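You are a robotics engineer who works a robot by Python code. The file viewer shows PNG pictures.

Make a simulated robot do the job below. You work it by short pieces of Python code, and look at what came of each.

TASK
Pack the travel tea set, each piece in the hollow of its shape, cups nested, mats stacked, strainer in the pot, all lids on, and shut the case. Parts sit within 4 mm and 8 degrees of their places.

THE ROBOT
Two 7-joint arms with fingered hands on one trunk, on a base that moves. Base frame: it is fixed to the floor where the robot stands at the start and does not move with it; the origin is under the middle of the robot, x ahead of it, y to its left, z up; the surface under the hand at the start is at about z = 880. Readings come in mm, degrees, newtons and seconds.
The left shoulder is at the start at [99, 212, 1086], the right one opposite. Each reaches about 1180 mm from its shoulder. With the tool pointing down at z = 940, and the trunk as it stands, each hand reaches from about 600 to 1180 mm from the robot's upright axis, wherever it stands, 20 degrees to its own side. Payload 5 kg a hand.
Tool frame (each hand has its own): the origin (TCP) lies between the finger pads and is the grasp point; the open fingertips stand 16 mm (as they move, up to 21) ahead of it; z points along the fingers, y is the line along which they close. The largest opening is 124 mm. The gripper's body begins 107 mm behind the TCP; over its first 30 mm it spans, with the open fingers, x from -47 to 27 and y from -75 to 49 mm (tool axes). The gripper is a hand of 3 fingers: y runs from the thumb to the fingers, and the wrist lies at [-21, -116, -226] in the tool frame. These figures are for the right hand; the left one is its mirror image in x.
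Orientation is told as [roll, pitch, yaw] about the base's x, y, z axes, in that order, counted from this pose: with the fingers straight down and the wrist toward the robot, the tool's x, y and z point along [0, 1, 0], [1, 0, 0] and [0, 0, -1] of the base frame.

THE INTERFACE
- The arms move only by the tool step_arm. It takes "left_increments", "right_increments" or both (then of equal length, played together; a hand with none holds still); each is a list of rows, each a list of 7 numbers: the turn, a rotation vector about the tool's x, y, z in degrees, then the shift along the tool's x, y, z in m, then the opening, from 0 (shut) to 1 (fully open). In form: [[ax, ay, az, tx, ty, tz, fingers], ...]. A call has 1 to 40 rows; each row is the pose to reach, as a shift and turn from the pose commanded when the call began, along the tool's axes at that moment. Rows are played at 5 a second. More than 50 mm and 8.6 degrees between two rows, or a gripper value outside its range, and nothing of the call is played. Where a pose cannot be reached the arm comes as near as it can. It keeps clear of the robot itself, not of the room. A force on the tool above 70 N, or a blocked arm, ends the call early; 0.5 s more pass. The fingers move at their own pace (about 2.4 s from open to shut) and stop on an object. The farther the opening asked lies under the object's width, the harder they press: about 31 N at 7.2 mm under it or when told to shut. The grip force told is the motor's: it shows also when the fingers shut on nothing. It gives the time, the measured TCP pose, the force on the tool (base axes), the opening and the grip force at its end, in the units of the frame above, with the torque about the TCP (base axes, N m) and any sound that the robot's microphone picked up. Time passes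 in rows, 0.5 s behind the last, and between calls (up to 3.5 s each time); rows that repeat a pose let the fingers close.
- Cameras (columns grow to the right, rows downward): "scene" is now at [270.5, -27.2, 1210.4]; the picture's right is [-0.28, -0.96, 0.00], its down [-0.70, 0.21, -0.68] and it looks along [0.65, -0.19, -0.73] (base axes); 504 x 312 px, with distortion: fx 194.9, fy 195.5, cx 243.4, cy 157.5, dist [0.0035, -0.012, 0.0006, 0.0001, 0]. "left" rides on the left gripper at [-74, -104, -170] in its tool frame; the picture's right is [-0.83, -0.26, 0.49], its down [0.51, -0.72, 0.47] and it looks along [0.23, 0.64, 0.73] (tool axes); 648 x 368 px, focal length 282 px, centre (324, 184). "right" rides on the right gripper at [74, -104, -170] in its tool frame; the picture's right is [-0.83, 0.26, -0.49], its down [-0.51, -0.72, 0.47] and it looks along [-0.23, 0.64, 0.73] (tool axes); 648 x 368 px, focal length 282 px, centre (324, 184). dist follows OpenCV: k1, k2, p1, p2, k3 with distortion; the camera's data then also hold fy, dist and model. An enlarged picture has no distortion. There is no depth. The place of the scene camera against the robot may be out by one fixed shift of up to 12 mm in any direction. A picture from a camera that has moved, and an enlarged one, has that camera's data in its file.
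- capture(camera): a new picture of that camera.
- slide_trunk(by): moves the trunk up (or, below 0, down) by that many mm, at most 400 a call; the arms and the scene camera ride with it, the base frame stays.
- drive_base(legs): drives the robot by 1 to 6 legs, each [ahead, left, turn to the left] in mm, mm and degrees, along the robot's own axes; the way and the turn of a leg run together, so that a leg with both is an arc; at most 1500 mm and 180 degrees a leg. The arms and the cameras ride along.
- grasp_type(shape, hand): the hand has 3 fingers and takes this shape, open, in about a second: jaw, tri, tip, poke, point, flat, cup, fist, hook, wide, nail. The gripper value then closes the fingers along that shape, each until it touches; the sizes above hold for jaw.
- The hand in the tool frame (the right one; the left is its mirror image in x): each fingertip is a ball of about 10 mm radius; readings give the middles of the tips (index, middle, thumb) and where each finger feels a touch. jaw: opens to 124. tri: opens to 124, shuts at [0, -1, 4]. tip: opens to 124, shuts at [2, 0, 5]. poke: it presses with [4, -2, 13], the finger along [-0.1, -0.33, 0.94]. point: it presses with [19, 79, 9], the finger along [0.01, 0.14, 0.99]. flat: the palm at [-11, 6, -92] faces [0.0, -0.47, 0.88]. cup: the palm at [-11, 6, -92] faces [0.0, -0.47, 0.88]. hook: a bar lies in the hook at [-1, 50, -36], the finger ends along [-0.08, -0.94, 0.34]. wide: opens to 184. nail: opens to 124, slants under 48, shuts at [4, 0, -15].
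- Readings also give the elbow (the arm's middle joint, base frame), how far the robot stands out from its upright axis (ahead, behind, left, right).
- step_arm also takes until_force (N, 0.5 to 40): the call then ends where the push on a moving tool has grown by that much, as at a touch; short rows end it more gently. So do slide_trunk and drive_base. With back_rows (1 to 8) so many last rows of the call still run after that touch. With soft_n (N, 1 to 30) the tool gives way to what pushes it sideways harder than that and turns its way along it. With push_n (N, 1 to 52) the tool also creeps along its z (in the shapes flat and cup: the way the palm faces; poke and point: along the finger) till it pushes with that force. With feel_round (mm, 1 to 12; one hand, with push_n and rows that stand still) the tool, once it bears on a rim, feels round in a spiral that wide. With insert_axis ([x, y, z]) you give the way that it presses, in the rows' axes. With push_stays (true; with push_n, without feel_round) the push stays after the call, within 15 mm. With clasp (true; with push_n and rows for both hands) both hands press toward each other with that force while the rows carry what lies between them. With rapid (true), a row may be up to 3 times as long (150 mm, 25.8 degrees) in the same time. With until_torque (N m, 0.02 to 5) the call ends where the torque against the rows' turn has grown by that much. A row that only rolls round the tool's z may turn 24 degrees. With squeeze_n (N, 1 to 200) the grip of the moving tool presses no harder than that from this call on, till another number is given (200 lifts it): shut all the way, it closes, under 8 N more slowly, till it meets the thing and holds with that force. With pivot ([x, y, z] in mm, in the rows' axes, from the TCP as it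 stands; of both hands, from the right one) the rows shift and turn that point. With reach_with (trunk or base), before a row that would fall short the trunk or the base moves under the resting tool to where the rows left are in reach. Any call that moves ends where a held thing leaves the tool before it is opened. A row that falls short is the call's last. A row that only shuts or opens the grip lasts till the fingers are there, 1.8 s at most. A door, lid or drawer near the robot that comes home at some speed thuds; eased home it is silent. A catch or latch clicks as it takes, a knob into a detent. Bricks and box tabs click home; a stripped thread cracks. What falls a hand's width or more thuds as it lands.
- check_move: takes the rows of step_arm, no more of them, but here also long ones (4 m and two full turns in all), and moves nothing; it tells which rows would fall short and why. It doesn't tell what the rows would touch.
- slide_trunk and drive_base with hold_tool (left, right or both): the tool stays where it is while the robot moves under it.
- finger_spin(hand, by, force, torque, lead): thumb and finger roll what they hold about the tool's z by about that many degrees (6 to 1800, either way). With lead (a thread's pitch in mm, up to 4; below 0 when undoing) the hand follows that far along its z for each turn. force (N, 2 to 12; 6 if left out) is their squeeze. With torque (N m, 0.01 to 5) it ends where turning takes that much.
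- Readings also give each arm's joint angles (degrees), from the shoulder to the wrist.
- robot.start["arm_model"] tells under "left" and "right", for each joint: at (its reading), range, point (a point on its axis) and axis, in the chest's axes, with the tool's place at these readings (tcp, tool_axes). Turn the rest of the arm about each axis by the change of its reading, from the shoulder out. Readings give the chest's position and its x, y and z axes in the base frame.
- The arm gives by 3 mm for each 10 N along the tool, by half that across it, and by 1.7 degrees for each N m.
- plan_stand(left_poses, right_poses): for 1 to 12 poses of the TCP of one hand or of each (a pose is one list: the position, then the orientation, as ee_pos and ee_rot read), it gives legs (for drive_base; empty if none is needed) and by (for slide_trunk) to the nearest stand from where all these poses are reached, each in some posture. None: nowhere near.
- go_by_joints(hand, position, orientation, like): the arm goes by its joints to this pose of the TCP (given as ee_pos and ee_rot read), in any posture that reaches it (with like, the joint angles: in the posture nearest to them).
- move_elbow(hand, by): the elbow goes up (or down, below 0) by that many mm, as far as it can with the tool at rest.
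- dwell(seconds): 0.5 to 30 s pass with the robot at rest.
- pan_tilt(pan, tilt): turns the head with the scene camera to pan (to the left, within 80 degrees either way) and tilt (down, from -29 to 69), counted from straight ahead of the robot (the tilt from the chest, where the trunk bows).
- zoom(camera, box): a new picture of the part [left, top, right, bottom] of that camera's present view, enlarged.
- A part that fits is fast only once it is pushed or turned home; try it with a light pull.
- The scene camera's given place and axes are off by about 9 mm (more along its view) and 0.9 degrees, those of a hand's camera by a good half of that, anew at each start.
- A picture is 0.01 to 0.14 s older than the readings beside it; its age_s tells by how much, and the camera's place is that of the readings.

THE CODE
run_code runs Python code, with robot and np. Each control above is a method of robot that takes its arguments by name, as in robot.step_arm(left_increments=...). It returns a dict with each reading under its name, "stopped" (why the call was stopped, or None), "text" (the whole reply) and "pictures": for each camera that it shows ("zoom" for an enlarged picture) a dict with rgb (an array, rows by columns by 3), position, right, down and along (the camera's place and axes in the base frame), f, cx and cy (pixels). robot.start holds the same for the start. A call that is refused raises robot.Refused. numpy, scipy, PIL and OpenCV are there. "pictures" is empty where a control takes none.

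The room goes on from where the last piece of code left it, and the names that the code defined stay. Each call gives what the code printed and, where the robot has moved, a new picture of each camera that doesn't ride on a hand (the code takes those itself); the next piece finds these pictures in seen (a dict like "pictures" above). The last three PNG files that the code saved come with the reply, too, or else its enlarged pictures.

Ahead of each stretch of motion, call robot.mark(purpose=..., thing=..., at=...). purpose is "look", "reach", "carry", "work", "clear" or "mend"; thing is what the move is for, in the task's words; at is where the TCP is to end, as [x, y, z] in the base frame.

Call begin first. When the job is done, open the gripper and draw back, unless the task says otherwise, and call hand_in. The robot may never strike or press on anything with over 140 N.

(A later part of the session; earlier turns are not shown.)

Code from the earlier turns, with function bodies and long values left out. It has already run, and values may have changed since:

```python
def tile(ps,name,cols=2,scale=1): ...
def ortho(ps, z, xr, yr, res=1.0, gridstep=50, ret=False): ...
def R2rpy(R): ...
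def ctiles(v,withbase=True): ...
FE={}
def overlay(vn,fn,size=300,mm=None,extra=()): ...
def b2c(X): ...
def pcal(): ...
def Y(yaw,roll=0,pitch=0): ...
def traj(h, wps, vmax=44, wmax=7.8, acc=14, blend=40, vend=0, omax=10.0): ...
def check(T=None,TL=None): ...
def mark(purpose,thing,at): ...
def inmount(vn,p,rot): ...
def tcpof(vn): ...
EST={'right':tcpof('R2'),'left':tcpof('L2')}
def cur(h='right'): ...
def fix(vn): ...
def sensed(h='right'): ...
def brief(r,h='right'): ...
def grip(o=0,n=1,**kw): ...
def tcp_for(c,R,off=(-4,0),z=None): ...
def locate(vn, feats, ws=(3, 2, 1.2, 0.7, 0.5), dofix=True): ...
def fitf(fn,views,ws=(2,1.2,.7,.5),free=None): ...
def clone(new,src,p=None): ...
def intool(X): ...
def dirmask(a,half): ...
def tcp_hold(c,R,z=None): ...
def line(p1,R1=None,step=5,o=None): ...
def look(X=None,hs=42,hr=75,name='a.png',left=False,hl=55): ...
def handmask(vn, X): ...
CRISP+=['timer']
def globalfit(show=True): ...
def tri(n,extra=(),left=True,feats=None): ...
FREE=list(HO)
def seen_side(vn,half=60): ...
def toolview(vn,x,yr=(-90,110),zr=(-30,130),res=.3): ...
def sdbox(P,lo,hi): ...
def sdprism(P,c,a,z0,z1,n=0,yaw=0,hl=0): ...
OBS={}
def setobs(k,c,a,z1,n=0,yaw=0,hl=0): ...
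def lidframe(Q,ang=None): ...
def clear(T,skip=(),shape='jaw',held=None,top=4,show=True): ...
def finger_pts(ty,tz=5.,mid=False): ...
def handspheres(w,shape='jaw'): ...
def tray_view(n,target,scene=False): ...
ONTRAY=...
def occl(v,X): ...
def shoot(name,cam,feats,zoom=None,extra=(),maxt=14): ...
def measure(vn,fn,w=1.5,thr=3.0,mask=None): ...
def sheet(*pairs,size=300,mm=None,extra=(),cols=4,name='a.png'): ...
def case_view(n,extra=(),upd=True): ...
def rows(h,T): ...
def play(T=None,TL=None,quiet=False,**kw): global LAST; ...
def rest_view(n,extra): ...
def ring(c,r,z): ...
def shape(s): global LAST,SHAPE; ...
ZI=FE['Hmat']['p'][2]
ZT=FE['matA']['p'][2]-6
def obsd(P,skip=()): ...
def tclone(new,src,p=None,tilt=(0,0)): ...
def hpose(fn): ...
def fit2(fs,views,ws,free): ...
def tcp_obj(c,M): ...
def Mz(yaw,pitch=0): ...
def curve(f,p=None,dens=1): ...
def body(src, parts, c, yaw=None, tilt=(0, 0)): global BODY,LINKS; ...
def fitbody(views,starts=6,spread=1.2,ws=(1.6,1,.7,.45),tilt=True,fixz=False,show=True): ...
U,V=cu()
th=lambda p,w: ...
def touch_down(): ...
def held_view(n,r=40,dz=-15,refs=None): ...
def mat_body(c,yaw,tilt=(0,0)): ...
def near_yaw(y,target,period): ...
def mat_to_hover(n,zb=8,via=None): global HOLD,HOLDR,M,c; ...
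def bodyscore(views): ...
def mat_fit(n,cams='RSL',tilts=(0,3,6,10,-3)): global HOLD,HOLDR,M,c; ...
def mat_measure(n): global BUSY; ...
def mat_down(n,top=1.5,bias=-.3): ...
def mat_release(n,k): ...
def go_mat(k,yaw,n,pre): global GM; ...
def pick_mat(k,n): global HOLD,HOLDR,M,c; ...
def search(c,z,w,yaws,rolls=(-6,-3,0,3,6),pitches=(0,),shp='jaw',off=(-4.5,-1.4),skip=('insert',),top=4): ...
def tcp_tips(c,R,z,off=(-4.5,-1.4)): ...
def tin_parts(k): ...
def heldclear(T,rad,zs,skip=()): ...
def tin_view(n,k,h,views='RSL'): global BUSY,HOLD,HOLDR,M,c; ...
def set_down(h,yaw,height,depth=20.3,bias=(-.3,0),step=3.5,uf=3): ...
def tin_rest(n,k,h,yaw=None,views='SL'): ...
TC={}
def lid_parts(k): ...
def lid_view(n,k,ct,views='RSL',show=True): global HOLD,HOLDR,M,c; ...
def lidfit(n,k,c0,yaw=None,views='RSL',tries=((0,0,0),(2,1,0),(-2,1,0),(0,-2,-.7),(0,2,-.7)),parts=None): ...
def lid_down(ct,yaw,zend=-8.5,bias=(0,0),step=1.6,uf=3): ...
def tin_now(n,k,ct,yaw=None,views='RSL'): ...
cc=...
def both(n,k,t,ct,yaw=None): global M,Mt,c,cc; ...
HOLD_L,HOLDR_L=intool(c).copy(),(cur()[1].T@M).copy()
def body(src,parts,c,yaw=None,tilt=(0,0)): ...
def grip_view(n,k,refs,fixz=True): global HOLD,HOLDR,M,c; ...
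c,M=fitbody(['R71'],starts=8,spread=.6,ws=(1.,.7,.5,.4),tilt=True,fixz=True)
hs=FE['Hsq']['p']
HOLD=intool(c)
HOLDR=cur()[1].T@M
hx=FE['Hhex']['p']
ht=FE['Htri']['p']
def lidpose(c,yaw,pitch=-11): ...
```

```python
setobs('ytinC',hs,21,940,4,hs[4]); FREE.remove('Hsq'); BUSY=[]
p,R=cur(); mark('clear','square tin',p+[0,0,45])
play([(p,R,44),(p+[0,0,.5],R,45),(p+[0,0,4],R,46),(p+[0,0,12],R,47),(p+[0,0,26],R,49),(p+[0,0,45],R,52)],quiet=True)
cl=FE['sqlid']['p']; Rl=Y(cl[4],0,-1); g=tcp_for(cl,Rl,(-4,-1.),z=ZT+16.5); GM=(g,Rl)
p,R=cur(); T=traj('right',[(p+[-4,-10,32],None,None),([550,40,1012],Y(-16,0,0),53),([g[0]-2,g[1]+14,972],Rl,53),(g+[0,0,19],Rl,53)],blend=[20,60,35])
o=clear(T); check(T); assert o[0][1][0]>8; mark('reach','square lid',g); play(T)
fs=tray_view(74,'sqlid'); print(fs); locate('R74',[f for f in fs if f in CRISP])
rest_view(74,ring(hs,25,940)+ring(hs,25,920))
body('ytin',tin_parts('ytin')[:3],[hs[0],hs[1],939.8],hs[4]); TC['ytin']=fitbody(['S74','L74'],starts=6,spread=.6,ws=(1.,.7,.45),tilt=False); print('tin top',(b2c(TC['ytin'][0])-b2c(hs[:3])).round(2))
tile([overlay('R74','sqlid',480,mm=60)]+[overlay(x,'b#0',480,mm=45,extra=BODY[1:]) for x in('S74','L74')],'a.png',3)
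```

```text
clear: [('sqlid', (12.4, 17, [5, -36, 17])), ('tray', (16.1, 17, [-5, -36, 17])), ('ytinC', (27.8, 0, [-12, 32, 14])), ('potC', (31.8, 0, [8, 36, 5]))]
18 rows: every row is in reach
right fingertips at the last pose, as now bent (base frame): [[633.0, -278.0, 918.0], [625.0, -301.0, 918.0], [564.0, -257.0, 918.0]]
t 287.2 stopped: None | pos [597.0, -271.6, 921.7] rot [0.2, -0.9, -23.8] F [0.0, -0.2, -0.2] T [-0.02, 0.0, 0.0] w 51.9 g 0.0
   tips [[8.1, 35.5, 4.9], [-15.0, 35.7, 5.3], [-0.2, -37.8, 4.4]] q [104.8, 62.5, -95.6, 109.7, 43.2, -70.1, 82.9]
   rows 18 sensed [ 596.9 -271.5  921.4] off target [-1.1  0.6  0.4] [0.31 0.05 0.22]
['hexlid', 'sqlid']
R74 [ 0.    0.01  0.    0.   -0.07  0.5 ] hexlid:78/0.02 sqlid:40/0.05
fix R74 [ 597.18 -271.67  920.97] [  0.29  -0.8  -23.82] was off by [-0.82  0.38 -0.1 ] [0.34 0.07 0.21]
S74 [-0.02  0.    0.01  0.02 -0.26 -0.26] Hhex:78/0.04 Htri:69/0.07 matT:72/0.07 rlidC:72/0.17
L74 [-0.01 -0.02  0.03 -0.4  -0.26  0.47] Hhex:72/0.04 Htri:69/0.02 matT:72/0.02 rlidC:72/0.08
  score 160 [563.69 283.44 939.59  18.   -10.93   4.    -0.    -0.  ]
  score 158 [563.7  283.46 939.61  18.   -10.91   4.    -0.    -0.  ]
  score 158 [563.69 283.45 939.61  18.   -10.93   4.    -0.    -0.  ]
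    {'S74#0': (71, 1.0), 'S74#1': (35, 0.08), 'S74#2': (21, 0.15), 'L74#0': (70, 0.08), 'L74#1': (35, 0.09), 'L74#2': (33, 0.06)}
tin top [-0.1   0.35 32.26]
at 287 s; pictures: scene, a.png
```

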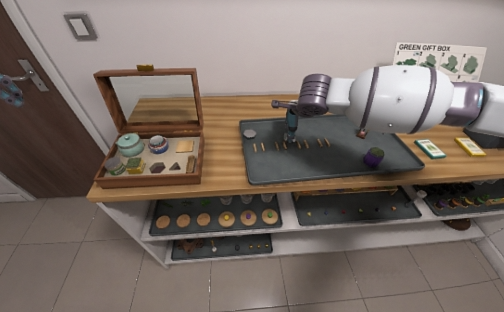

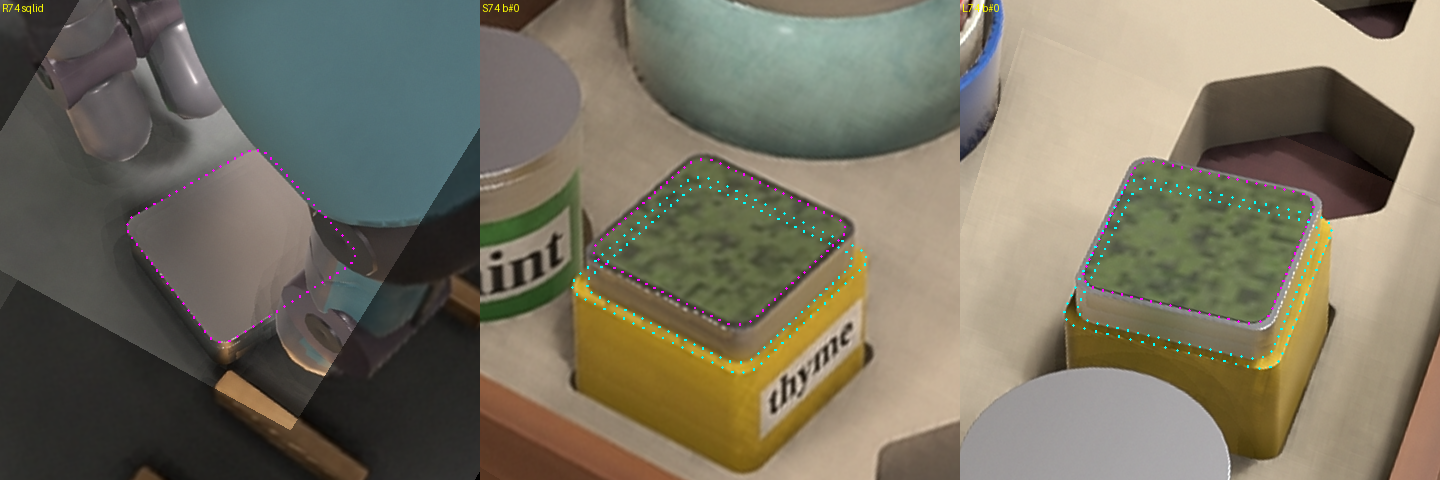

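```python
g,R=GM; r=touch_down(); assert r['stopped'] and abs(cur()[0][2]-ZT-16.5)<2.5
r=grip(0,2,squeeze_n=9); assert r['right_gripper_width']>30
p,R=cur(); mark('carry','square lid',[hs[0],hs[1],950]); r=play([(p+[0,0,z],R,0) for z in(2,6,12,19)])
ONTRAY.remove('sqlid'); OBS.pop('sqlid')
def lid_held(n,k,yaw):
    global c,M,HOLD,HOLDR
    held_view(n,r=30,dz=-10); p,R=cur()
    c,M=lidfit(n,k,p+R@[-4,-1,6.],yaw,views='RS',tries=((0,0,0),(0,5,-1),(0,10,-2.5),(0,-5,-1),(0,-10,-2.5))); HOLD=intool(c); HOLDR=R.T@M; print('HOLD',HOLD.round(2))
    sheet(('R%d'%n,'b#0'),('S%d'%n,'b#0'),size=600,mm=45,cols=2,extra=BODY[1:])
lid_held(75,'sqlid',cl[4])
```

```text
t 289.2 stopped: stopped in row 6 (right hand): the force on the tool changed by as much as was asked; the commanded pose now lies on the row's line, as far along as the tool got | pos [599.0, -272.7, 902.9] rot [-0.2, -0.9, -24.3] F [0.4, 0.0, 0.4] T [-0.01, -0.04, 0.01] w 52.2 g 0.1
   tips [[8.1, 35.5, 4.9], [-15.0, 35.7, 5.3], [-0.2, -37.8, 4.4]] q [103.2, 61.8, -95.7, 108.7, 41.6, -69.7, 83.9]
    {'stopped in row 6 (right hand)': "the force on the tool changed by as much as was asked; the commanded pose now lies on the row's line, as far along as the tool got"}
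   rows 6 sensed [ 598.2 -273.2  903.2] off target [ 0.2 -1.2  4.1] [-0.15  0.22 -0.26]
t 290.5 stopped: None | pos [598.8, -272.7, 903.0] rot [-0.2, -1.0, -24.3] F [0.2, 0.4, 0.6] T [0.02, -0.04, -0.05] w 37.7 g 9.0
   tips [[9.1, 27.5, 5.7], [-16.0, 26.9, 6.0], [0.2, -30.0, 3.9]] q [103.2, 61.8, -95.7, 108.7, 41.6, -69.7, 83.9]
    {'left_mean force': [0.25, -0.17, 0.24], 'right_mean force': [-0.04, 0.24, 0.81], 'right_touch': [[9.4, 20.9, 4.8], [-14.1, 20.1, 5.3], [0.1, -22.3, 4.5]]}
   rows 2 sensed [ 598.  -273.3  903.3] off target [-0.2 -0.   0.1] [-0.02 -0.04 -0.  ]
t 291.7 stopped: None | pos [597.2, -273.4, 922.6] rot [-0.2, -1.0, -24.3] F [0.4, 0.2, -1.0] T [0.01, -0.02, 0.0] w 38.3 g 9.0
   tips [[9.6, 27.0, 3.8], [-16.0, 26.9, 6.0], [0.1, -32.7, 3.9]] q [104.1, 62.4, -94.6, 109.6, 42.9, -71.1, 82.9]
    {'right_touch': [[9.2, 19.4, 4.6], [-15.3, 19.3, 5.0], [-0.4, -24.2, 4.8]]}
   rows 4 sensed [ 597.3 -273.2  922.2] off target [-0.9  0.   0. ] [-0.01 -0.19 -0.04]
R75 [-0.01 -0.   -0.   -0.28 -0.06  0.19] hexlid:78/0.03
fix R75 [ 597.5  -272.91  921.74] [ -0.13  -1.05 -24.33] was off by [-0.69  0.33 -0.44] [ 0.01 -0.21 -0.05]
S75 [ 0.01 -0.    0.   -0.01 -0.1  -0.01] hexlid:78/0.04
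74 [ 593.82 -274.66  917.28   21.6   -26.32    4.4    -0.08   -1.69] {'R0': 24, 'R1': 15, 'S0': 26, 'S1': 9}
73 [ 593.9  -274.71  917.2    21.6   -26.26    4.4    -0.09   -1.7 ] {'R0': 22, 'R1': 15, 'S0': 26, 'S1': 9}
73 [ 593.85 -274.68  917.26   21.6   -26.25    4.4    -0.05   -1.7 ] {'R0': 22, 'R1': 14, 'S0': 26, 'S1': 9}
72 [ 593.89 -274.71  917.19   21.6   -26.26    4.4    -0.16   -1.68] {'R0': 21, 'R1': 15, 'S0': 26, 'S1': 9}
65 [ 590.99 -272.95  918.4    21.6   -27.65    4.4     2.19    5.24] {'R0': 17, 'R1': 15, 'S0': 25, 'S1': 7}
HOLD [-3.1  -2.72  4.42]
at 292 s; pictures: scene, a.png
```

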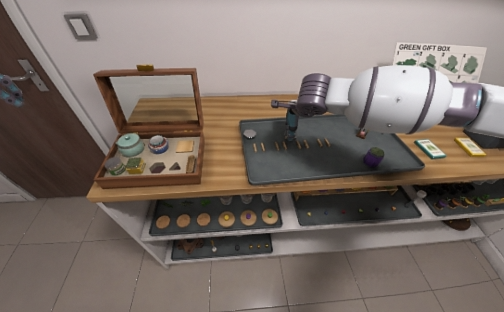

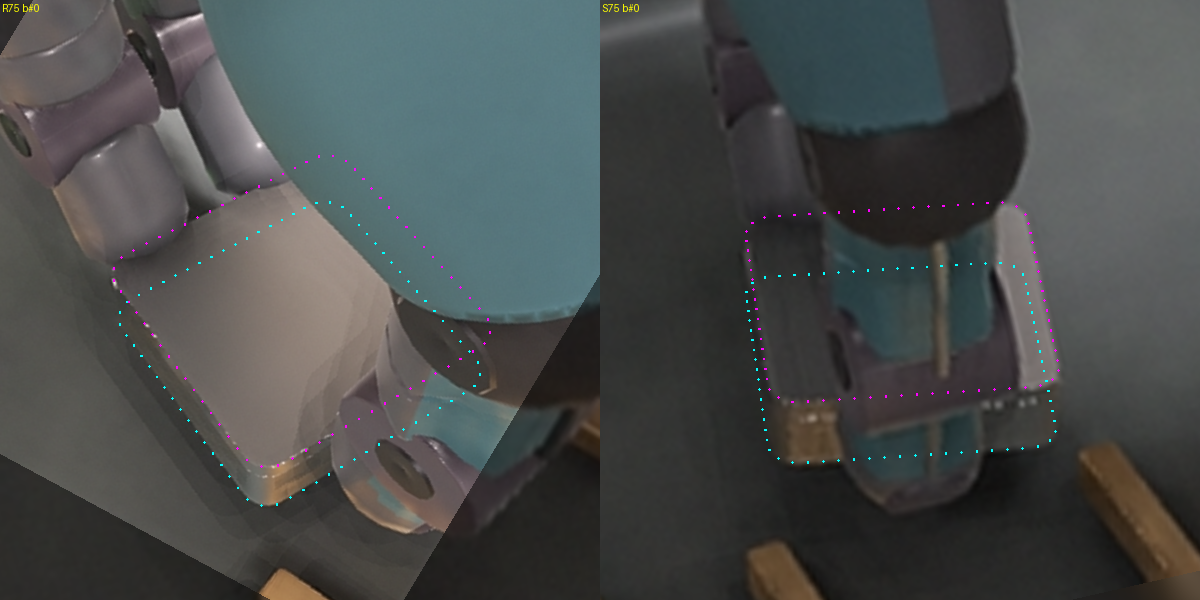

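```python
ct,Mt=TC['ytin']; ty=-10.93; p,R=cur(); hov,R1=tcp_obj(ct+[0,0,12+8],Mz(ty)); print(R2rpy(R1).round(1))
T=traj('right',[(p+[-2,8,60],None,None),([548,40,1005],R1,None),([hov[0]-3,hov[1]-10,1000],R1,None),(hov,R1,None)],blend=[35,60,20],acc=9)
o=clear(T[2:],held=38); heldclear(T[3:],29,(-12,0)); check(T)
mark('carry','square lid',hov-[0,0,16]); play(T)
clone('tinT','ytin',[*ct,19.,ty,4.]); lid_view(76,'sqlid',ct)
```

```text
[-0.8  0.5 -8.9]
clear: [('ytinC', (6.6, 17, [-5, -28, 17])), ('potC', (20.6, 17, [11, 40, -7])), ('wallF', (25.9, 17, [5, -28, 17])), ('gtinC', (28.6, 17, [8, 29, 5]))]
held clear: [('ytinC', (7.7, 16)), ('gtinC', (10.7, 16)), ('wallF', (25.3, 16)), ('insert', (40.3, 16))]
20 rows: every row is in reach
right fingertips at the last pose, as now bent (base frame): [[595.0, 291.0, 959.0], [591.0, 266.0, 958.0], [535.0, 291.0, 960.0]]
t 295.9 stopped: None | pos [567.4, 285.4, 963.1] rot [-0.7, 0.5, -8.7] F [0.3, 0.5, -0.5] T [-0.04, 0.01, -0.01] w 37.5 g 8.4
   tips [[8.2, 26.9, 4.6], [-16.0, 26.9, 6.0], [-1.4, -30.2, 4.4]] q [107.2, 6.3, -93.1, 92.5, 47.1, -91.1, 96.0]
    {'right_touch': [[8.4, 20.5, 5.1], [-16.3, 19.7, 5.1], [-0.6, -22.9, 6.3]]}
   rows 20 sensed [568.6 285.8 963.2] off target [ 1.7 -0.3 -0.8] [ 0.01 -0.    0.21]
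S76 [ 0.01 -0.01 -0.04  0.39  0.02 -0.37] Hhex:78/0.09 Htri:69/0.08 matT:72/0.08 rlidC:39/0.06
L76 [-0.01 -0.05 -0.03 -0.25 -0.12  0.43] Hhex:18/0.08 Htri:33/0.04 rlidC:72/0.07
R76 [-0.02 -0.03 -0.   -0.82  0.52 -0.25] rlidC:72/0.03
fix R76 [568.51 286.66 962.67] [-0.75  0.58 -8.74] was off by [ 1.61  0.53 -1.27] [0.02 0.05 0.2 ]
  score 157 [565.71 282.93 958.06  21.6  -10.1    4.4    0.33  -0.21]
  score 157 [565.7  282.92 958.05  21.6  -10.07   4.4    0.33  -0.22]
  score 157 [565.72 282.92 958.05  21.6  -10.06   4.4    0.33  -0.25]
    {'R76#0': (28, 0.09), 'R76#1': (21, 0.08), 'S76#0': (42, 0.13), 'S76#1': (25, 0.06), 'L76#0': (49, 0.05), 'L76#1': (20, 0.07)}
moved in hand [-0.95  0.56  0.27] | mouth against the tin top u,v,z [ 2.11 -0.04  6.47] top [ 2.08 -0.11 18.47]
at 296 s; pictures: scene, a.png
```

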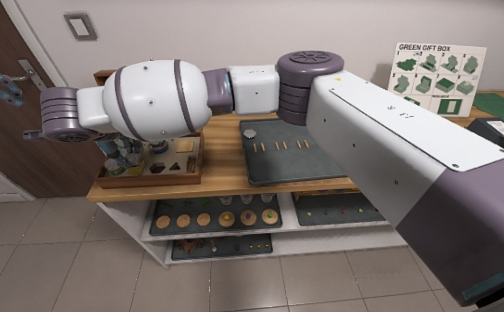

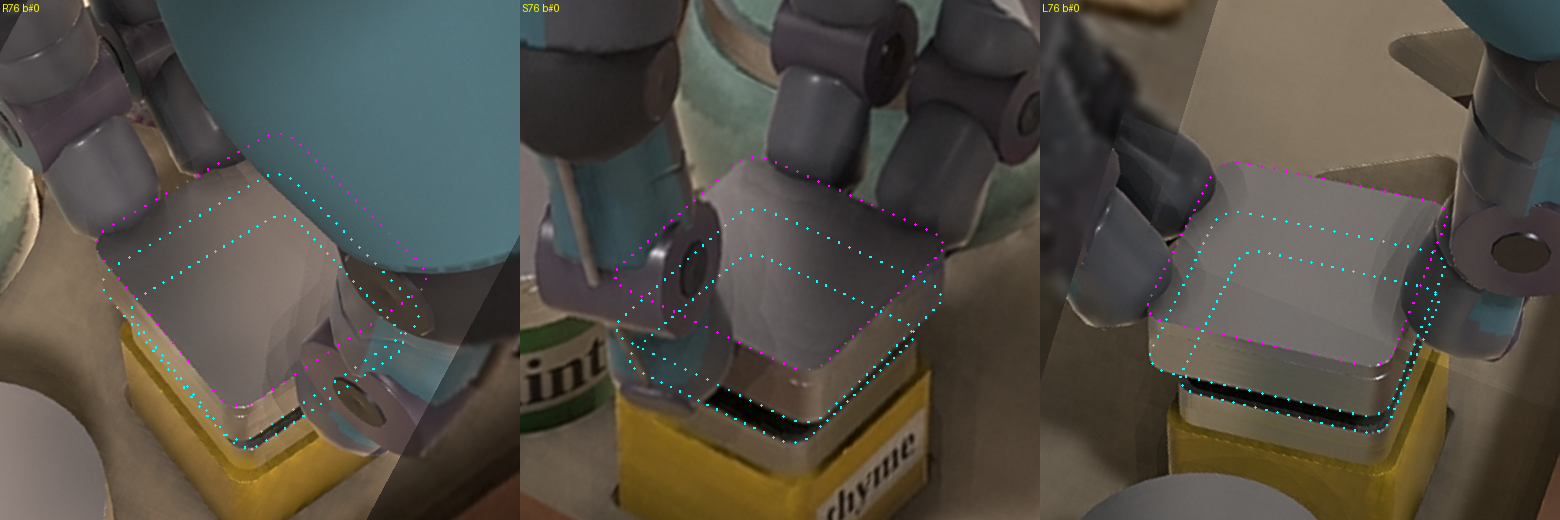

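```python
HOLD=intool(c); HOLDR=cur()[1].T@M
def lid_near(ct,yaw,z=2.,bias=(0,0)):
    p,R=cur(); tgt,R1=tcp_obj(ct+[0,0,12+z]+bias[0]*U+bias[1]*V,Mz(yaw)); d=tgt-p
    return play([(p+d*[.7,.7,.2],R1,0),(p+d*[1,1,.6],R1,0),(tgt,R1,0)],until_force=2.5)
lid_near(ct,ty); both(77,'sqlid','ytin',ct,ty)
```

```text
t 297.0 stopped: None | pos [565.1, 287.1, 958.3] rot [-1.3, 0.4, -9.6] F [0.5, 0.2, 0.5] T [-0.01, 0.02, 0.02] w 37.4 g 8.8
   tips [[8.2, 26.9, 4.6], [-16.0, 26.9, 6.0], [-1.4, -30.2, 4.4]] q [106.9, 5.9, -93.3, 92.3, 47.0, -91.9, 96.7]
    {'right_touch': [[7.8, 20.0, 4.4], [-17.1, 19.6, 5.0], [-0.4, -22.7, 6.4]]}
   rows 3 sensed [564.5 287.  958.8] off target [-2.  -0.1  0.6] [-0.24 -0.13 -0.02]
S77 [-0.02  0.    0.02  0.08 -0.17 -0.13] Hhex:78/0.06 Htri:69/0.05 matT:72/0.07 rlidC:37/0.10
L77 [-0.01 -0.05 -0.02 -0.19 -0.06  0.41] Hhex:21/0.06 Htri:28/0.05 rlidC:72/0.07
R77 [ 0.05 -0.   -0.02 -0.11 -0.79  0.48] Htri:29/0.05 rlidC:72/0.04
fix R77 [565.29 287.24 959.01] [-1.35  0.62 -9.55] was off by [-1.27  0.08  0.85] [-0.25 -0.07  0.02]
  score 152 [562.71 283.43 953.86  21.6  -10.94   4.4   -0.24  -0.17]
  score 151 [562.71 283.44 953.86  21.6  -10.95   4.4   -0.23  -0.18]
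  score 150 [562.72 283.44 953.86  21.6  -10.94   4.4   -0.24  -0.19]
    {'R77#0': (33, 0.06), 'R77#1': (8, 0.03), 'S77#0': (49, 0.07), 'S77#1': (24, 0.04), 'L77#0': (51, 0.04), 'L77#1': (17, 0.1)}
moved in hand [-0.01  0.3   0.58] | mouth against the tin top u,v,z [-0.91 -0.23  2.27] top [-0.96 -0.19 14.27]
  score 122 [563.86 283.45 939.59  21.   -10.89   4.     0.     0.  ]
  score 122 [563.86 283.45 939.59  21.   -10.89   4.     0.     0.  ]
  score 122 [563.86 283.45 939.59  21.   -10.89   4.     0.     0.  ]
    {'R77#0': (23, 0.03), 'R77#1': (22, 0.23), 'S77#0': (35, 0.09), 'S77#1': (28, 0.09), 'L77#0': (27, 0.14), 'L77#1': (20, 0.02)}
tin [563.86 283.45 939.59] MOUTH against tin [-1.08 -0.27  2.27]
at 297 s; pictures: scene, a.png
```

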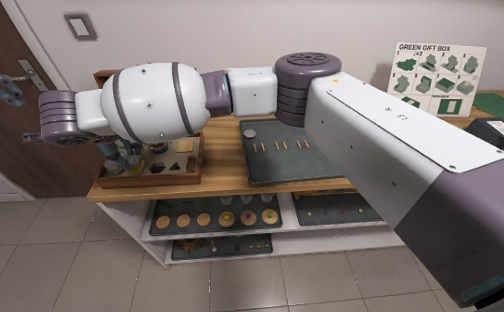

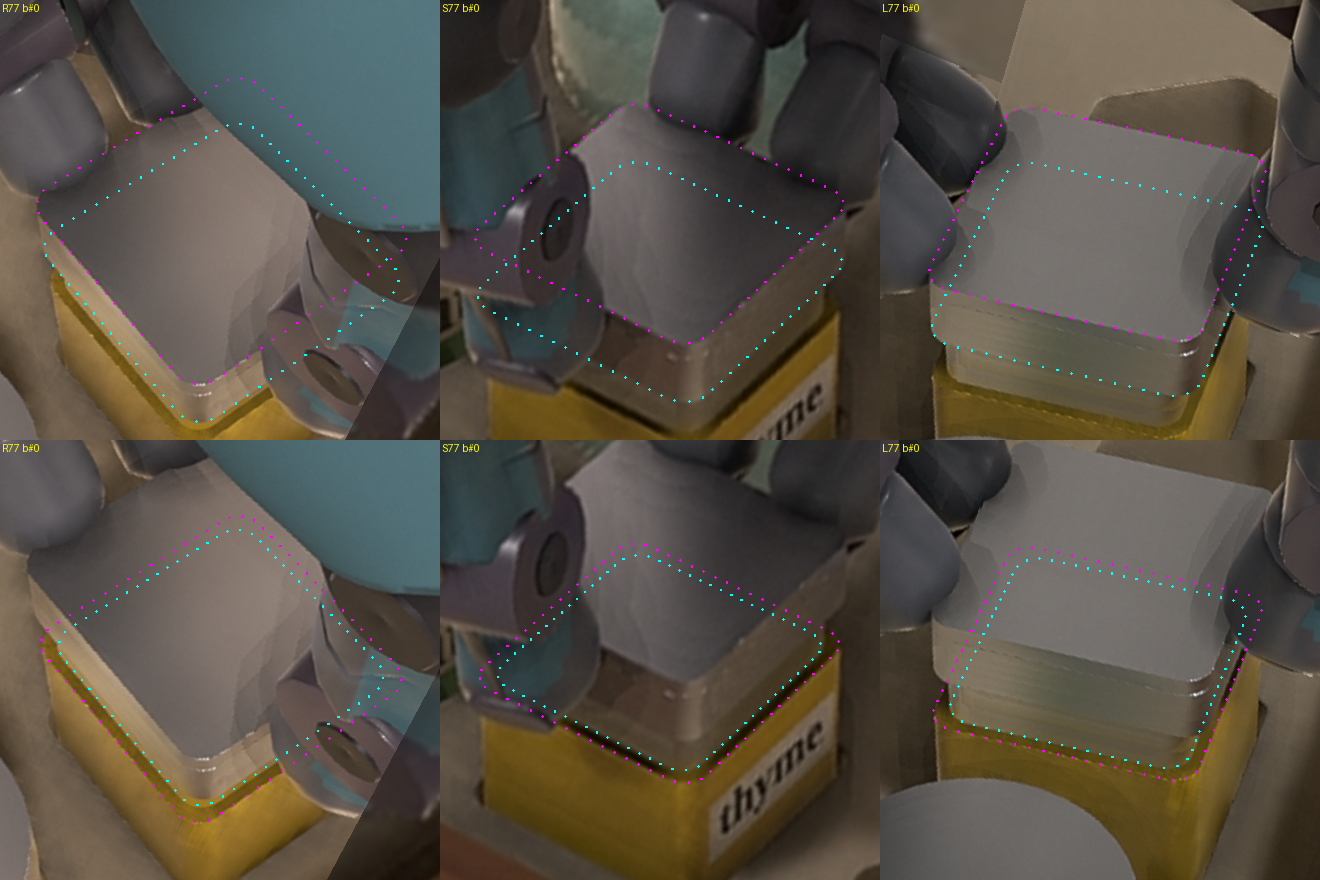

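```python
ct=(ct+cc)/2; p,R=cur(); HOLD=intool(c); HOLDR=R.T@M
d=0.75*U+0.2*V; mark('work','square lid',p+d-[0,0,10])
T=[(p+d-[0,0,z],R,0) for z in(.3,.8,1.5,2.3,3.3,4.6,6.2,8,9.8)]; r=play(T,until_force=2.2)
both(78,'sqlid','ytin',ct,ty)
```

```text
t 299.2 stopped: None | pos [565.3, 286.9, 950.6] rot [-1.3, 0.4, -9.6] F [-0.4, 0.5, 1.9] T [0.0, 0.02, 0.04] w 37.4 g 8.6
   tips [[7.9, 27.3, 3.8], [-16.0, 26.9, 6.0], [-1.4, -30.2, 4.4]] q [106.5, 5.8, -94.1, 91.9, 46.7, -91.1, 97.0]
    {'right_touch': [[7.8, 20.5, 4.9], [-15.4, 20.2, 5.3], [-1.0, -22.0, 4.3]]}
   rows 9 sensed [565.9 286.3 950.2] off target [-0.1 -1.   1. ] [ 0.06 -0.13 -0.06]
S78 [ 0.01 -0.01 -0.03  0.35  0.06 -0.38] Hhex:78/0.08 Htri:69/0.08 matT:67/0.09 rlidC:36/0.06
L78 [ 0.   -0.04 -0.02 -0.28  0.03  0.34] Hhex:27/0.04 rlidC:72/0.07
R78 [ 0.   -0.02  0.   -0.64 -0.15  0.03] rlidC:72/0.04
fix R78 [566.3  286.66 949.62] [-1.23  0.56 -9.59] was off by [ 0.24 -0.63  0.41] [ 0.11 -0.08 -0.05]
  score 144 [563.72 282.93 945.07  21.6  -11.21   4.4   -0.02   0.09]
  score 144 [563.72 282.93 945.07  21.6  -11.21   4.4   -0.02   0.08]
  score 144 [563.73 282.92 945.06  21.6  -11.17   4.4   -0.02   0.05]
    {'R78#0': (28, 0.09), 'R78#1': (20, 0.04), 'S78#0': (45, 0.09), 'S78#1': (26, 0.25), 'L78#0': (51, 0.04), 'L78#1': (20, 0.15)}
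moved in hand [ 0.04 -0.03 -0.62] | mouth against the tin top u,v,z [ 0.03 -0.52 -6.51] top [ 0.04 -0.52  5.49]
  score 38 [564.45 283.61 939.59  21.    -9.34   4.     0.     0.  ]
  score 37 [564.43 283.57 939.59  21.    -9.42   4.     0.     0.  ]
  score 36 [563.21 282.84 939.59  21.   -12.73   4.     0.     0.  ]
    {'R78#0': (17, 0.23), 'S78#0': (26, 0.17), 'L78#0': (19, 0.43), 'L78#1': (19, 0.23)}
tin [564.45 283.61 939.59] MOUTH against tin [-0.6  -0.82 -6.51]
at 299 s; pictures: scene, a.png
```

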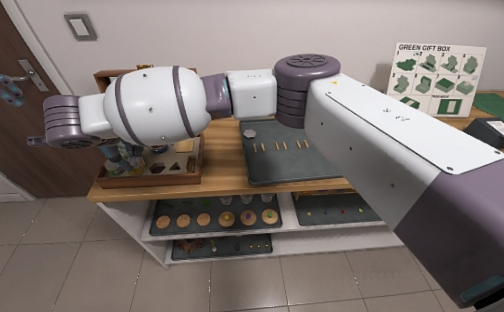

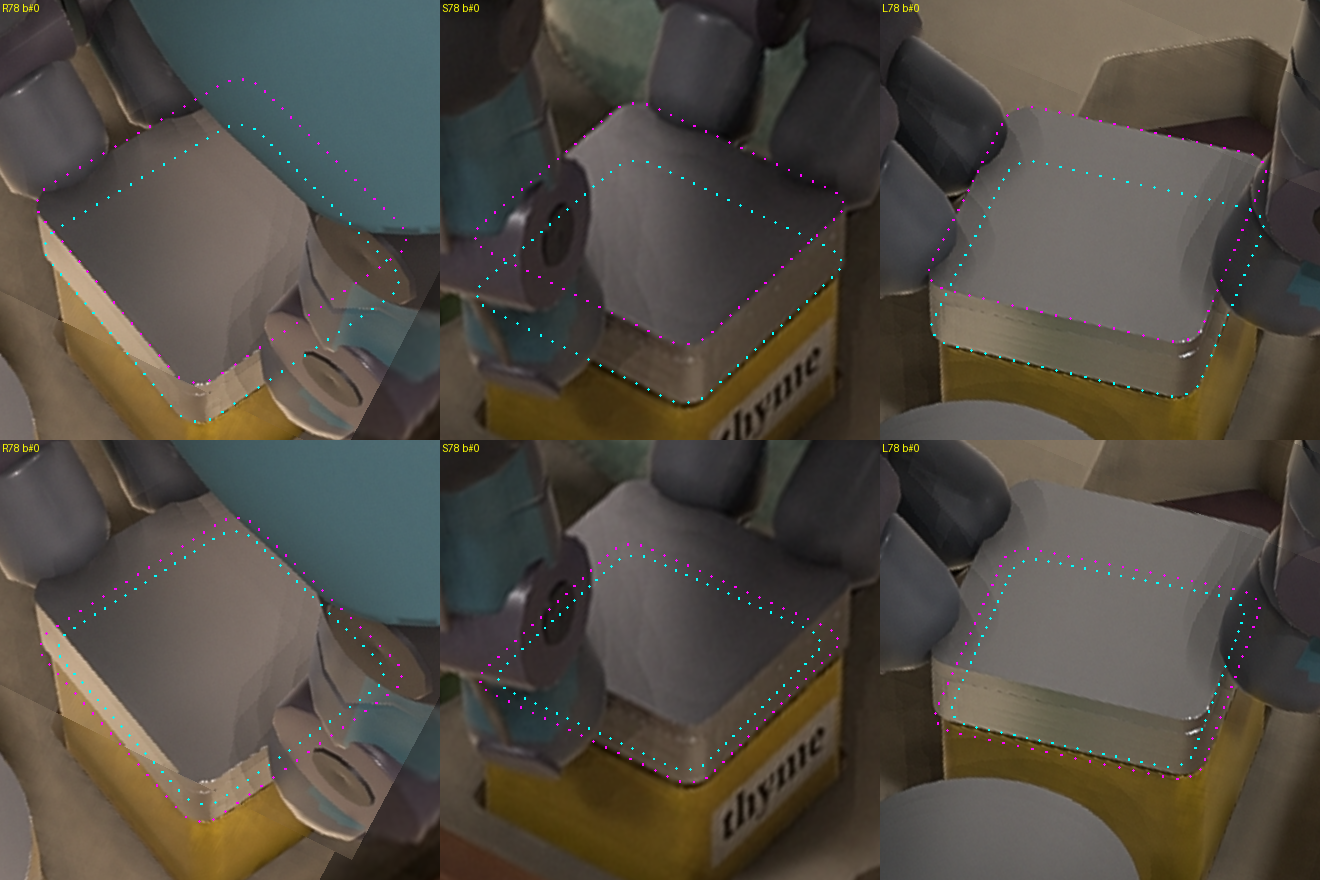

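```python
p,R=cur(); mark('work','square lid',p-[0,0,2])
r=play([(p,R,0)]*7,push_n=18,squeeze_n=22); print(r.get('heard'))
lid_view(79,'sqlid',ct)
```

```text
t 301.1 stopped: None | pos [565.5, 288.2, 944.9] rot [-0.9, 0.3, -9.7] F [0.6, -1.0, 16.3] T [-0.06, -0.09, -0.02] w 37.8 g 21.8
   tips [[8.3, 27.4, 4.2], [-15.4, 27.9, 5.1], [-1.2, -29.6, 3.6]] q [106.0, 5.8, -94.2, 91.9, 45.9, -90.9, 97.3]
    {'left_mean force': [0.12, -0.25, -0.17], 'right_mean force': [0.35, -0.66, 13.88], 'right_touch': [[8.2, 21.4, 3.5], [-14.8, 20.0, 4.5], [-1.5, -22.4, 2.3]], 'heard': 'snap'}
   rows 7 sensed [565.2 286.8 945.7] off target [-1.1  0.2 -4. ] [ 0.2  -0.3  -0.08]
snap
S79 [ 0.01 -0.01 -0.03  0.38  0.08 -0.42] Hhex:78/0.07 Htri:69/0.09 matT:54/0.06 rlidC:35/0.06
L79 [ 0.04 -0.07 -0.06 -0.62 -0.16  0.11] Hhex:28/0.07 rlidC:72/0.06
R79 [ 0.   -0.03  0.   -0.85 -0.13  0.44] rlidC:71/0.05
fix R79 [565.34 286.78 945.33] [-0.99  0.32 -9.64] was off by [ 0.11 -0.04 -0.34] [-0.01  0.02  0.03]
  score 166 [563.36 283.03 943.8   21.6  -10.69   4.4   -0.06   0.21]
  score 82 [564.07 283.49 942.88  21.6  -10.15   4.4   -0.15   0.53]
  score 79 [564.22 283.94 942.15  21.6  -10.44   4.4   -0.33   0.02]
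    {'R79#0': (33, 0.1), 'R79#1': (20, 0.07), 'S79#0': (47, 0.1), 'S79#1': (24, 0.04), 'L79#0': (53, 0.1), 'L79#1': (20, 0.21)}
moved in hand [ 0.06  0.53 -3.66] | mouth against the tin top u,v,z [-0.37 -0.5  -7.79] top [-0.33 -0.48  4.21]
at 301 s; pictures: scene, a.png
```

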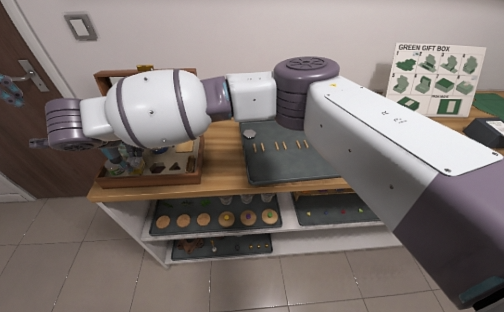

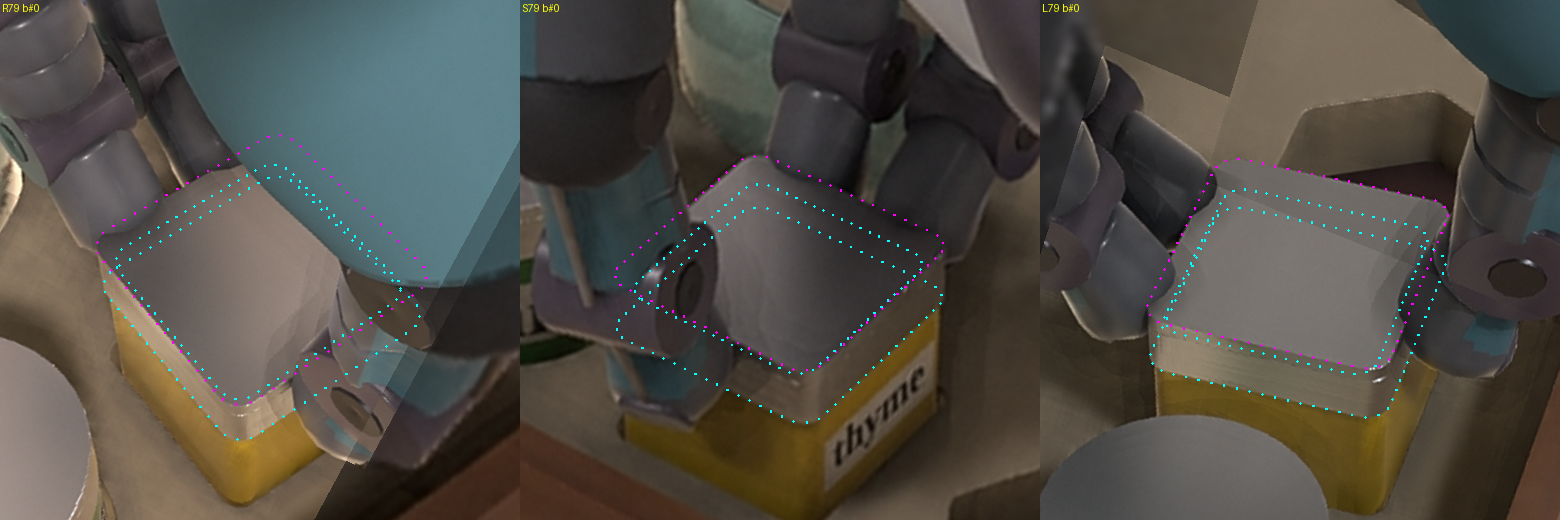

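```python
def lid_release(thing):
    p,R=cur(); mark('clear',thing,p+[0,0,32])
    r=play([(p+[0,0,4],R,0),(p+[0,0,7.5],R,0),(p+[0,0,8.5],R,46),(p+[0,0,10],R,50),(p+[0,0,16],R,53),(p+[0,0,28],R,55),(p+[0,0,42],R,58)],quiet=True)
    EST['right']=sensed(); print(cur()[0].round(1),r['stopped'],r.get('heard'))
lid_release('square lid'); setobs('ytinC',hs,21.6,943.8,4,hs[4]); p,R=cur()
cp=FE['ptin']['p']; Ry=Y(cp[4],0,3); g=tcp_tips(cp,Ry,ZT+39.5,off=(-4,-1.5)); hov=g+[0,0,42]; GM=(g,Ry)
T=traj('right',[(p+[-5,-10,24],None,None),([530,40,1012],None,None),([hov[0]+12,hov[1]+40,1008],Ry,None),(hov,Ry,60)],blend=[20,60,32])
o=clear(T); check(T); assert o[0][1][0]>8
mark('reach','hexagonal tin',g); play(T)
rest_view(80,ring(hs,25,944)+ring(hs,25,925))
body('sqlid',lid_parts('sqlid'),[563.4,283.0,943.8],-10.7); c,M=fitbody(['S80','L80'],starts=6,spread=.6,ws=(1.2,.8,.5)); print('lid top u,v,z',(b2c(c)-b2c(hs[:3])).round(2))
clone('sqlidC','sqlid',[*c,21.6,FE['b#0']['p'][4],4.4]); ims=[overlay(x,'b#0',480,mm=45,extra=BODY[1:]) for x in('S80','L80')]
v=shoot('R80','right',['timer'],zoom=5,extra=ring(cp,26,ZT+50)+ring(cp,26,ZT+25)+ring(cp,26,ZT)); print(v['feats'])
if v['feats']: locate('R80',v['feats'])
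body('ptin',tin_parts('ptin'),cp[:3],cp[4]); c,M=fitbody(['R80'],starts=10,spread=1.,ws=(1.2,.8,.5,.4),tilt=False,fixz=True)
tile([overlay('R80','b#0',480,mm=50,extra=BODY[1:])]+ims,'a.png',3)
```

```text
[565.5 286.4 980.1] None None
clear: [('ptin', (19.5, 22, [-20, 36, 15])), ('ytinC', (30.9, 0, [-12, 35, 15])), ('potC', (34.5, 0, [12, 38, 15])), ('wallF', (41.3, 0, [5, -39, 17]))]
23 rows: every row is in reach
right fingertips at the last pose, as now bent (base frame): [[453.0, -500.0, 964.0], [450.0, -522.0, 964.0], [374.0, -499.0, 969.0]]
t 308.0 stopped: None | pos [415.2, -504.1, 971.3] rot [0.0, 3.0, -6.6] F [-0.3, 0.3, 0.2] T [0.02, 0.0, 0.0] w 59.9 g 0.0
   tips [[7.7, 38.3, 4.0], [-15.4, 39.9, 3.7], [0.5, -40.7, 3.5]] q [103.5, 98.2, -90.0, 116.1, 68.9, -50.0, 32.7]
   rows 23 sensed [ 415.7 -504.3  971.1] off target [ 2.4 -0.9  0.6] [-0.11 -0.03  0.03]
S80 [-0.01 -0.   -0.03  0.27 -0.14 -0.4 ] Hhex:78/0.04 Htri:69/0.04 matT:72/0.07 rlidC:72/0.13
L80 [ 0.03 -0.03  0.   -0.21 -0.5  -0.32] Hhex:55/0.04 Htri:69/0.02 matT:72/0.03 rlidC:72/0.07
  score 172 [563.14 283.44 943.85  21.6   -9.78   4.4    0.    -0.16]
  score 172 [563.14 283.44 943.84  21.6   -9.78   4.4   -0.01  -0.16]
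  score 172 [563.14 283.44 943.84  21.6   -9.78   4.4   -0.01  -0.16]
    {'S80#0': (71, 0.08), 'S80#1': (34, 0.13), 'L80#0': (72, 0.02), 'L80#1': (20, 0.08)}
lid top u,v,z [-0.64  0.25 36.52]
[]
  score 109 [ 412.06 -507.9   938.07   19.5    -6.31    4.5    -0.     -0.  ]
  score 108 [ 412.06 -507.9   938.07   19.5    -6.31    4.5    -0.     -0.  ]
  score 108 [ 412.06 -507.9   938.07   19.5    -6.32    4.5    -0.     -0.  ]
    {'R80#0': (70, 0.03), 'R80#1': (20, 0.22), 'R80#2': (19, 0.11), 'R80#3': (25, 0.19)}
at 308 s; pictures: scene, a.png
```

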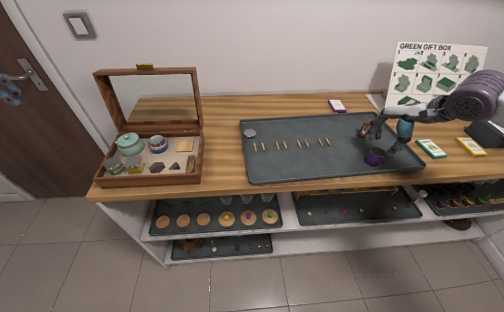

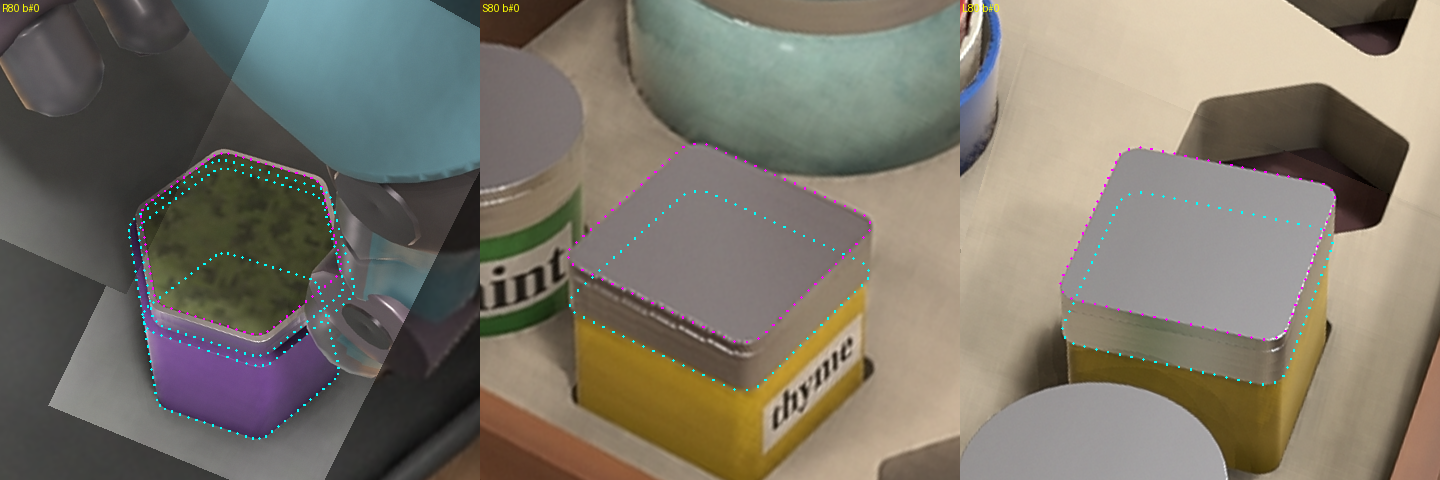

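```python
CRISP.append('sqlidC'); FREE.append('sqlidC'); fix('R80')
FE['ptin']['p'][:]=[c[0],c[1],938.1,20.5,-6.3,4.5]; cp=FE['ptin']['p']
Ry=Y(cp[4],0,3); g=tcp_tips(cp,Ry,ZT+39.5,off=(-4,-1.8))
T=traj('right',[(g+[0,0,18],Ry,59),(g,Ry,55)],blend=10,acc=9); clear(T); mark('reach','hexagonal tin',g); play(T)
r=grip(0,1,squeeze_n=14)
v=shoot('R81','right',[],zoom=4,extra=ring(cp,26,ZT+50)+ring(cp,26,ZT+10)); fix('R81'); p,R=cur()
body('ptin',tin_parts('ptin'),np.r_[(p+R@[-4,-2,-10])[:2],938.1],cp[4]); c,M=fitbody(['R81'],starts=14,spread=1.2,ws=(1.4,.9,.6,.4),tilt=True,fixz=True); HOLD=intool(c); HOLDR=R.T@M; print(HOLD.round(2))
sheet(('R81','b#0'),size=600,mm=50,cols=1,extra=BODY[1:])
```

```text
fix R80 [ 416.02 -504.36  970.92] [-0.16  2.94 -6.45] was off by [ 2.72 -1.01  0.43] [-0.17 -0.04  0.08]
clear: [('ptin', (2.7, 4, [-2, -38, 4])), ('tray', (23.6, 4, [4, 37, 15])), ('timer', (40.3, 4, [-19, 67, -41])), ('hexlid', (382.9, 4, [11, 53, -39]))]
t 309.4 stopped: None | pos [413.4, -504.0, 928.2] rot [-0.2, 3.0, -6.7] F [0.8, -0.3, 0.2] T [0.01, -0.02, 0.03] w 55.3 g 0.0
   tips [[8.4, 36.8, 4.8], [-14.0, 37.1, 5.1], [0.3, -37.7, 2.9]] q [100.2, 97.2, -92.4, 115.1, 64.7, -45.1, 35.7]
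   rows 5 sensed [ 413.2 -503.5  927.7] off target [-1.3  0.6 -0.8] [-0.12  0.01 -0.38]
t 310.9 stopped: None | pos [413.2, -504.0, 928.3] rot [0.0, 2.9, -6.6] F [0.0, -0.9, -1.1] T [-0.02, -0.03, 0.02] w 41.1 g 14.1
   tips [[7.9, 29.0, 4.9], [-15.7, 29.8, 5.1], [-0.7, -31.0, 3.0]] q [100.2, 97.2, -92.4, 115.2, 64.7, -45.1, 35.7]
    {'left_mean force': [-0.12, -0.03, -0.01], 'right_mean force': [-0.01, -0.08, 0.05], 'right_touch': [[8.0, 22.2, 4.2], [-15.4, 21.6, 4.7], [0.2, -23.1, 2.9]]}
   rows 1 sensed [ 413.  -503.5  927.8] off target [-1.5  0.6 -0.7] [-0.05 -0.06 -0.35]
fix R81 [ 412.86 -503.23  927.48] [-0.07  2.95 -6.69] was off by [-1.6   0.91 -0.99] [-0.08 -0.04 -0.38]
  score 86 [ 411.72 -506.61  938.1    19.5    -6.74    4.5    -0.09    0.34]
  score 86 [ 411.72 -506.62  938.1    19.5    -6.75    4.5    -0.09    0.35]
  score 86 [ 411.72 -506.62  938.1    19.5    -6.75    4.5    -0.09    0.35]
    {'R81#0': (44, 0.04), 'R81#3': (20, 0.01), 'R81#1': (15, 0.16), 'R81#2': (14, 0.06)}
[ -3.51  -1.29 -10.56]
at 311 s; pictures: scene, a.png
```

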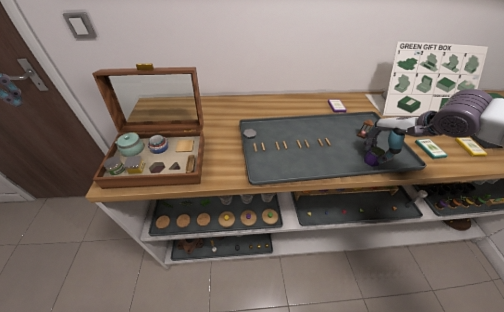

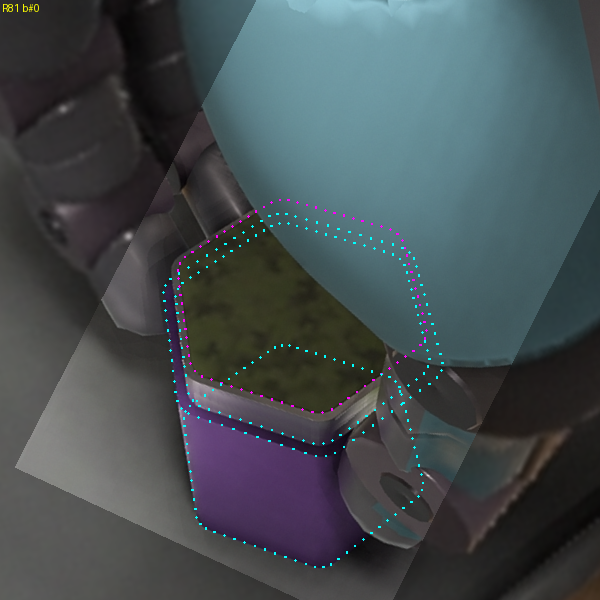

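```python
ONTRAY.remove('ptin'); OBS.pop('ptin'); p,R=cur()
hx=FE['Hhex']['p']; hov,R1=tcp_obj([hx[0],hx[1],ZI+52.4+9],Mz(hx[4])); print(R2rpy(R1))
T=traj('right',[(p+[2,6,80],None,None),([515,30,1010],R1,None),([hov[0]-3,hov[1]-10,1004],R1,None),(hov,R1,None)],blend=[28,60,24],acc=11)
o=clear(T[1:],held=41); o2=heldclear(T[3:],26,(-52.4,-25,0)); check(T); assert o[0][1][0]>5 and o2[0][1][0]>5
mark('carry','hexagonal tin',hov-[0,0,29]); play(T)
tin_view(82,'ptin','Hhex')
```

```text
[  0.06084498   2.62761572 -10.84718422]
clear: [('wallF', (20.0, 22, [5, -29, 17])), ('cups4', (21.5, 22, [-14, 50, -5])), ('cups3', (21.7, 22, [-14, 50, -5])), ('ytinC', (22.4, 22, [8, 30, 5]))]
held clear: [('insert', (9.0, 20)), ('ytinC', (16.8, 20)), ('wallF', (20.8, 18)), ('tray', (30.8, 20))]
24 rows: every row is in reach
right fingertips at the last pose, as now bent (base frame): [[581.0, 227.0, 953.0], [578.0, 203.0, 952.0], [521.0, 230.0, 957.0]]
t 316.2 stopped: None | pos [551.3, 224.5, 958.4] rot [0.1, 2.6, -10.2] F [-0.2, -0.5, -0.9] T [-0.01, 0.01, -0.01] w 40.9 g 14.0
   tips [[7.9, 29.0, 4.9], [-15.8, 28.6, 5.9], [-0.7, -31.0, 3.0]] q [107.1, 14.2, -93.0, 100.7, 48.5, -91.2, 98.0]
    {'right_touch': [[7.9, 22.3, 4.6], [-15.1, 21.8, 4.8], [-0.1, -23.5, 3.1]]}
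   rows 24 sensed [551.4 224.5 958.6] off target [-1.6  1.   0.5] [ 0.06 -0.06  0.65]
S82 [-0.01 -0.   -0.04  0.27 -0.05 -0.42] Htri:69/0.08 matT:72/0.05 rlidC:71/0.11 sqlidC:46/0.06
L82 [ 0.04 -0.02 -0.02  0.   -0.44 -0.07] Htri:19/0.37 matT:39/0.06 rlidC:72/0.06 sqlidC:71/0.03
R82 [-0.02  0.01 -0.02  0.02  0.34  0.82] rlidC:71/0.08 sqlidC:72/0.03
fix R82 [551.53 224.07 957.98] [  0.13   2.58 -10.19] was off by [-1.49  0.57 -0.15] [ 0.06 -0.05  0.66]
  score 236 [550.36 220.49 968.02  19.5  -10.11   4.5    0.46   0.12]
  score 232 [550.34 220.54 968.1   19.5  -10.14   4.5    0.38   0.23]
  score 229 [550.33 220.58 968.13  19.5  -10.1    4.5    0.31   0.24]
    {'R82#0': (39, 0.07), 'R82#1': (15, 0.18), 'R82#2': (14, 0.05), 'R82#3': (20, 0.11), 'S82#0': (54, 0.58), 'S82#1': (19, 0.29), 'S82#2': (17, 1.21), 'S82#3': (27, 0.05), 'L82#0': (78, 0.08), 'L82#1': (28, 0.1), 'L82#2': (28, 0.14), 'L82#3': (8, 0.13)}
top moved in hand [-0.2   0.32  0.54] | bottom offset u,v,z [-1.43  0.44  8.3 ] top [-1.24  0.05 60.7 ]
at 316 s; pictures: scene, a.png
```

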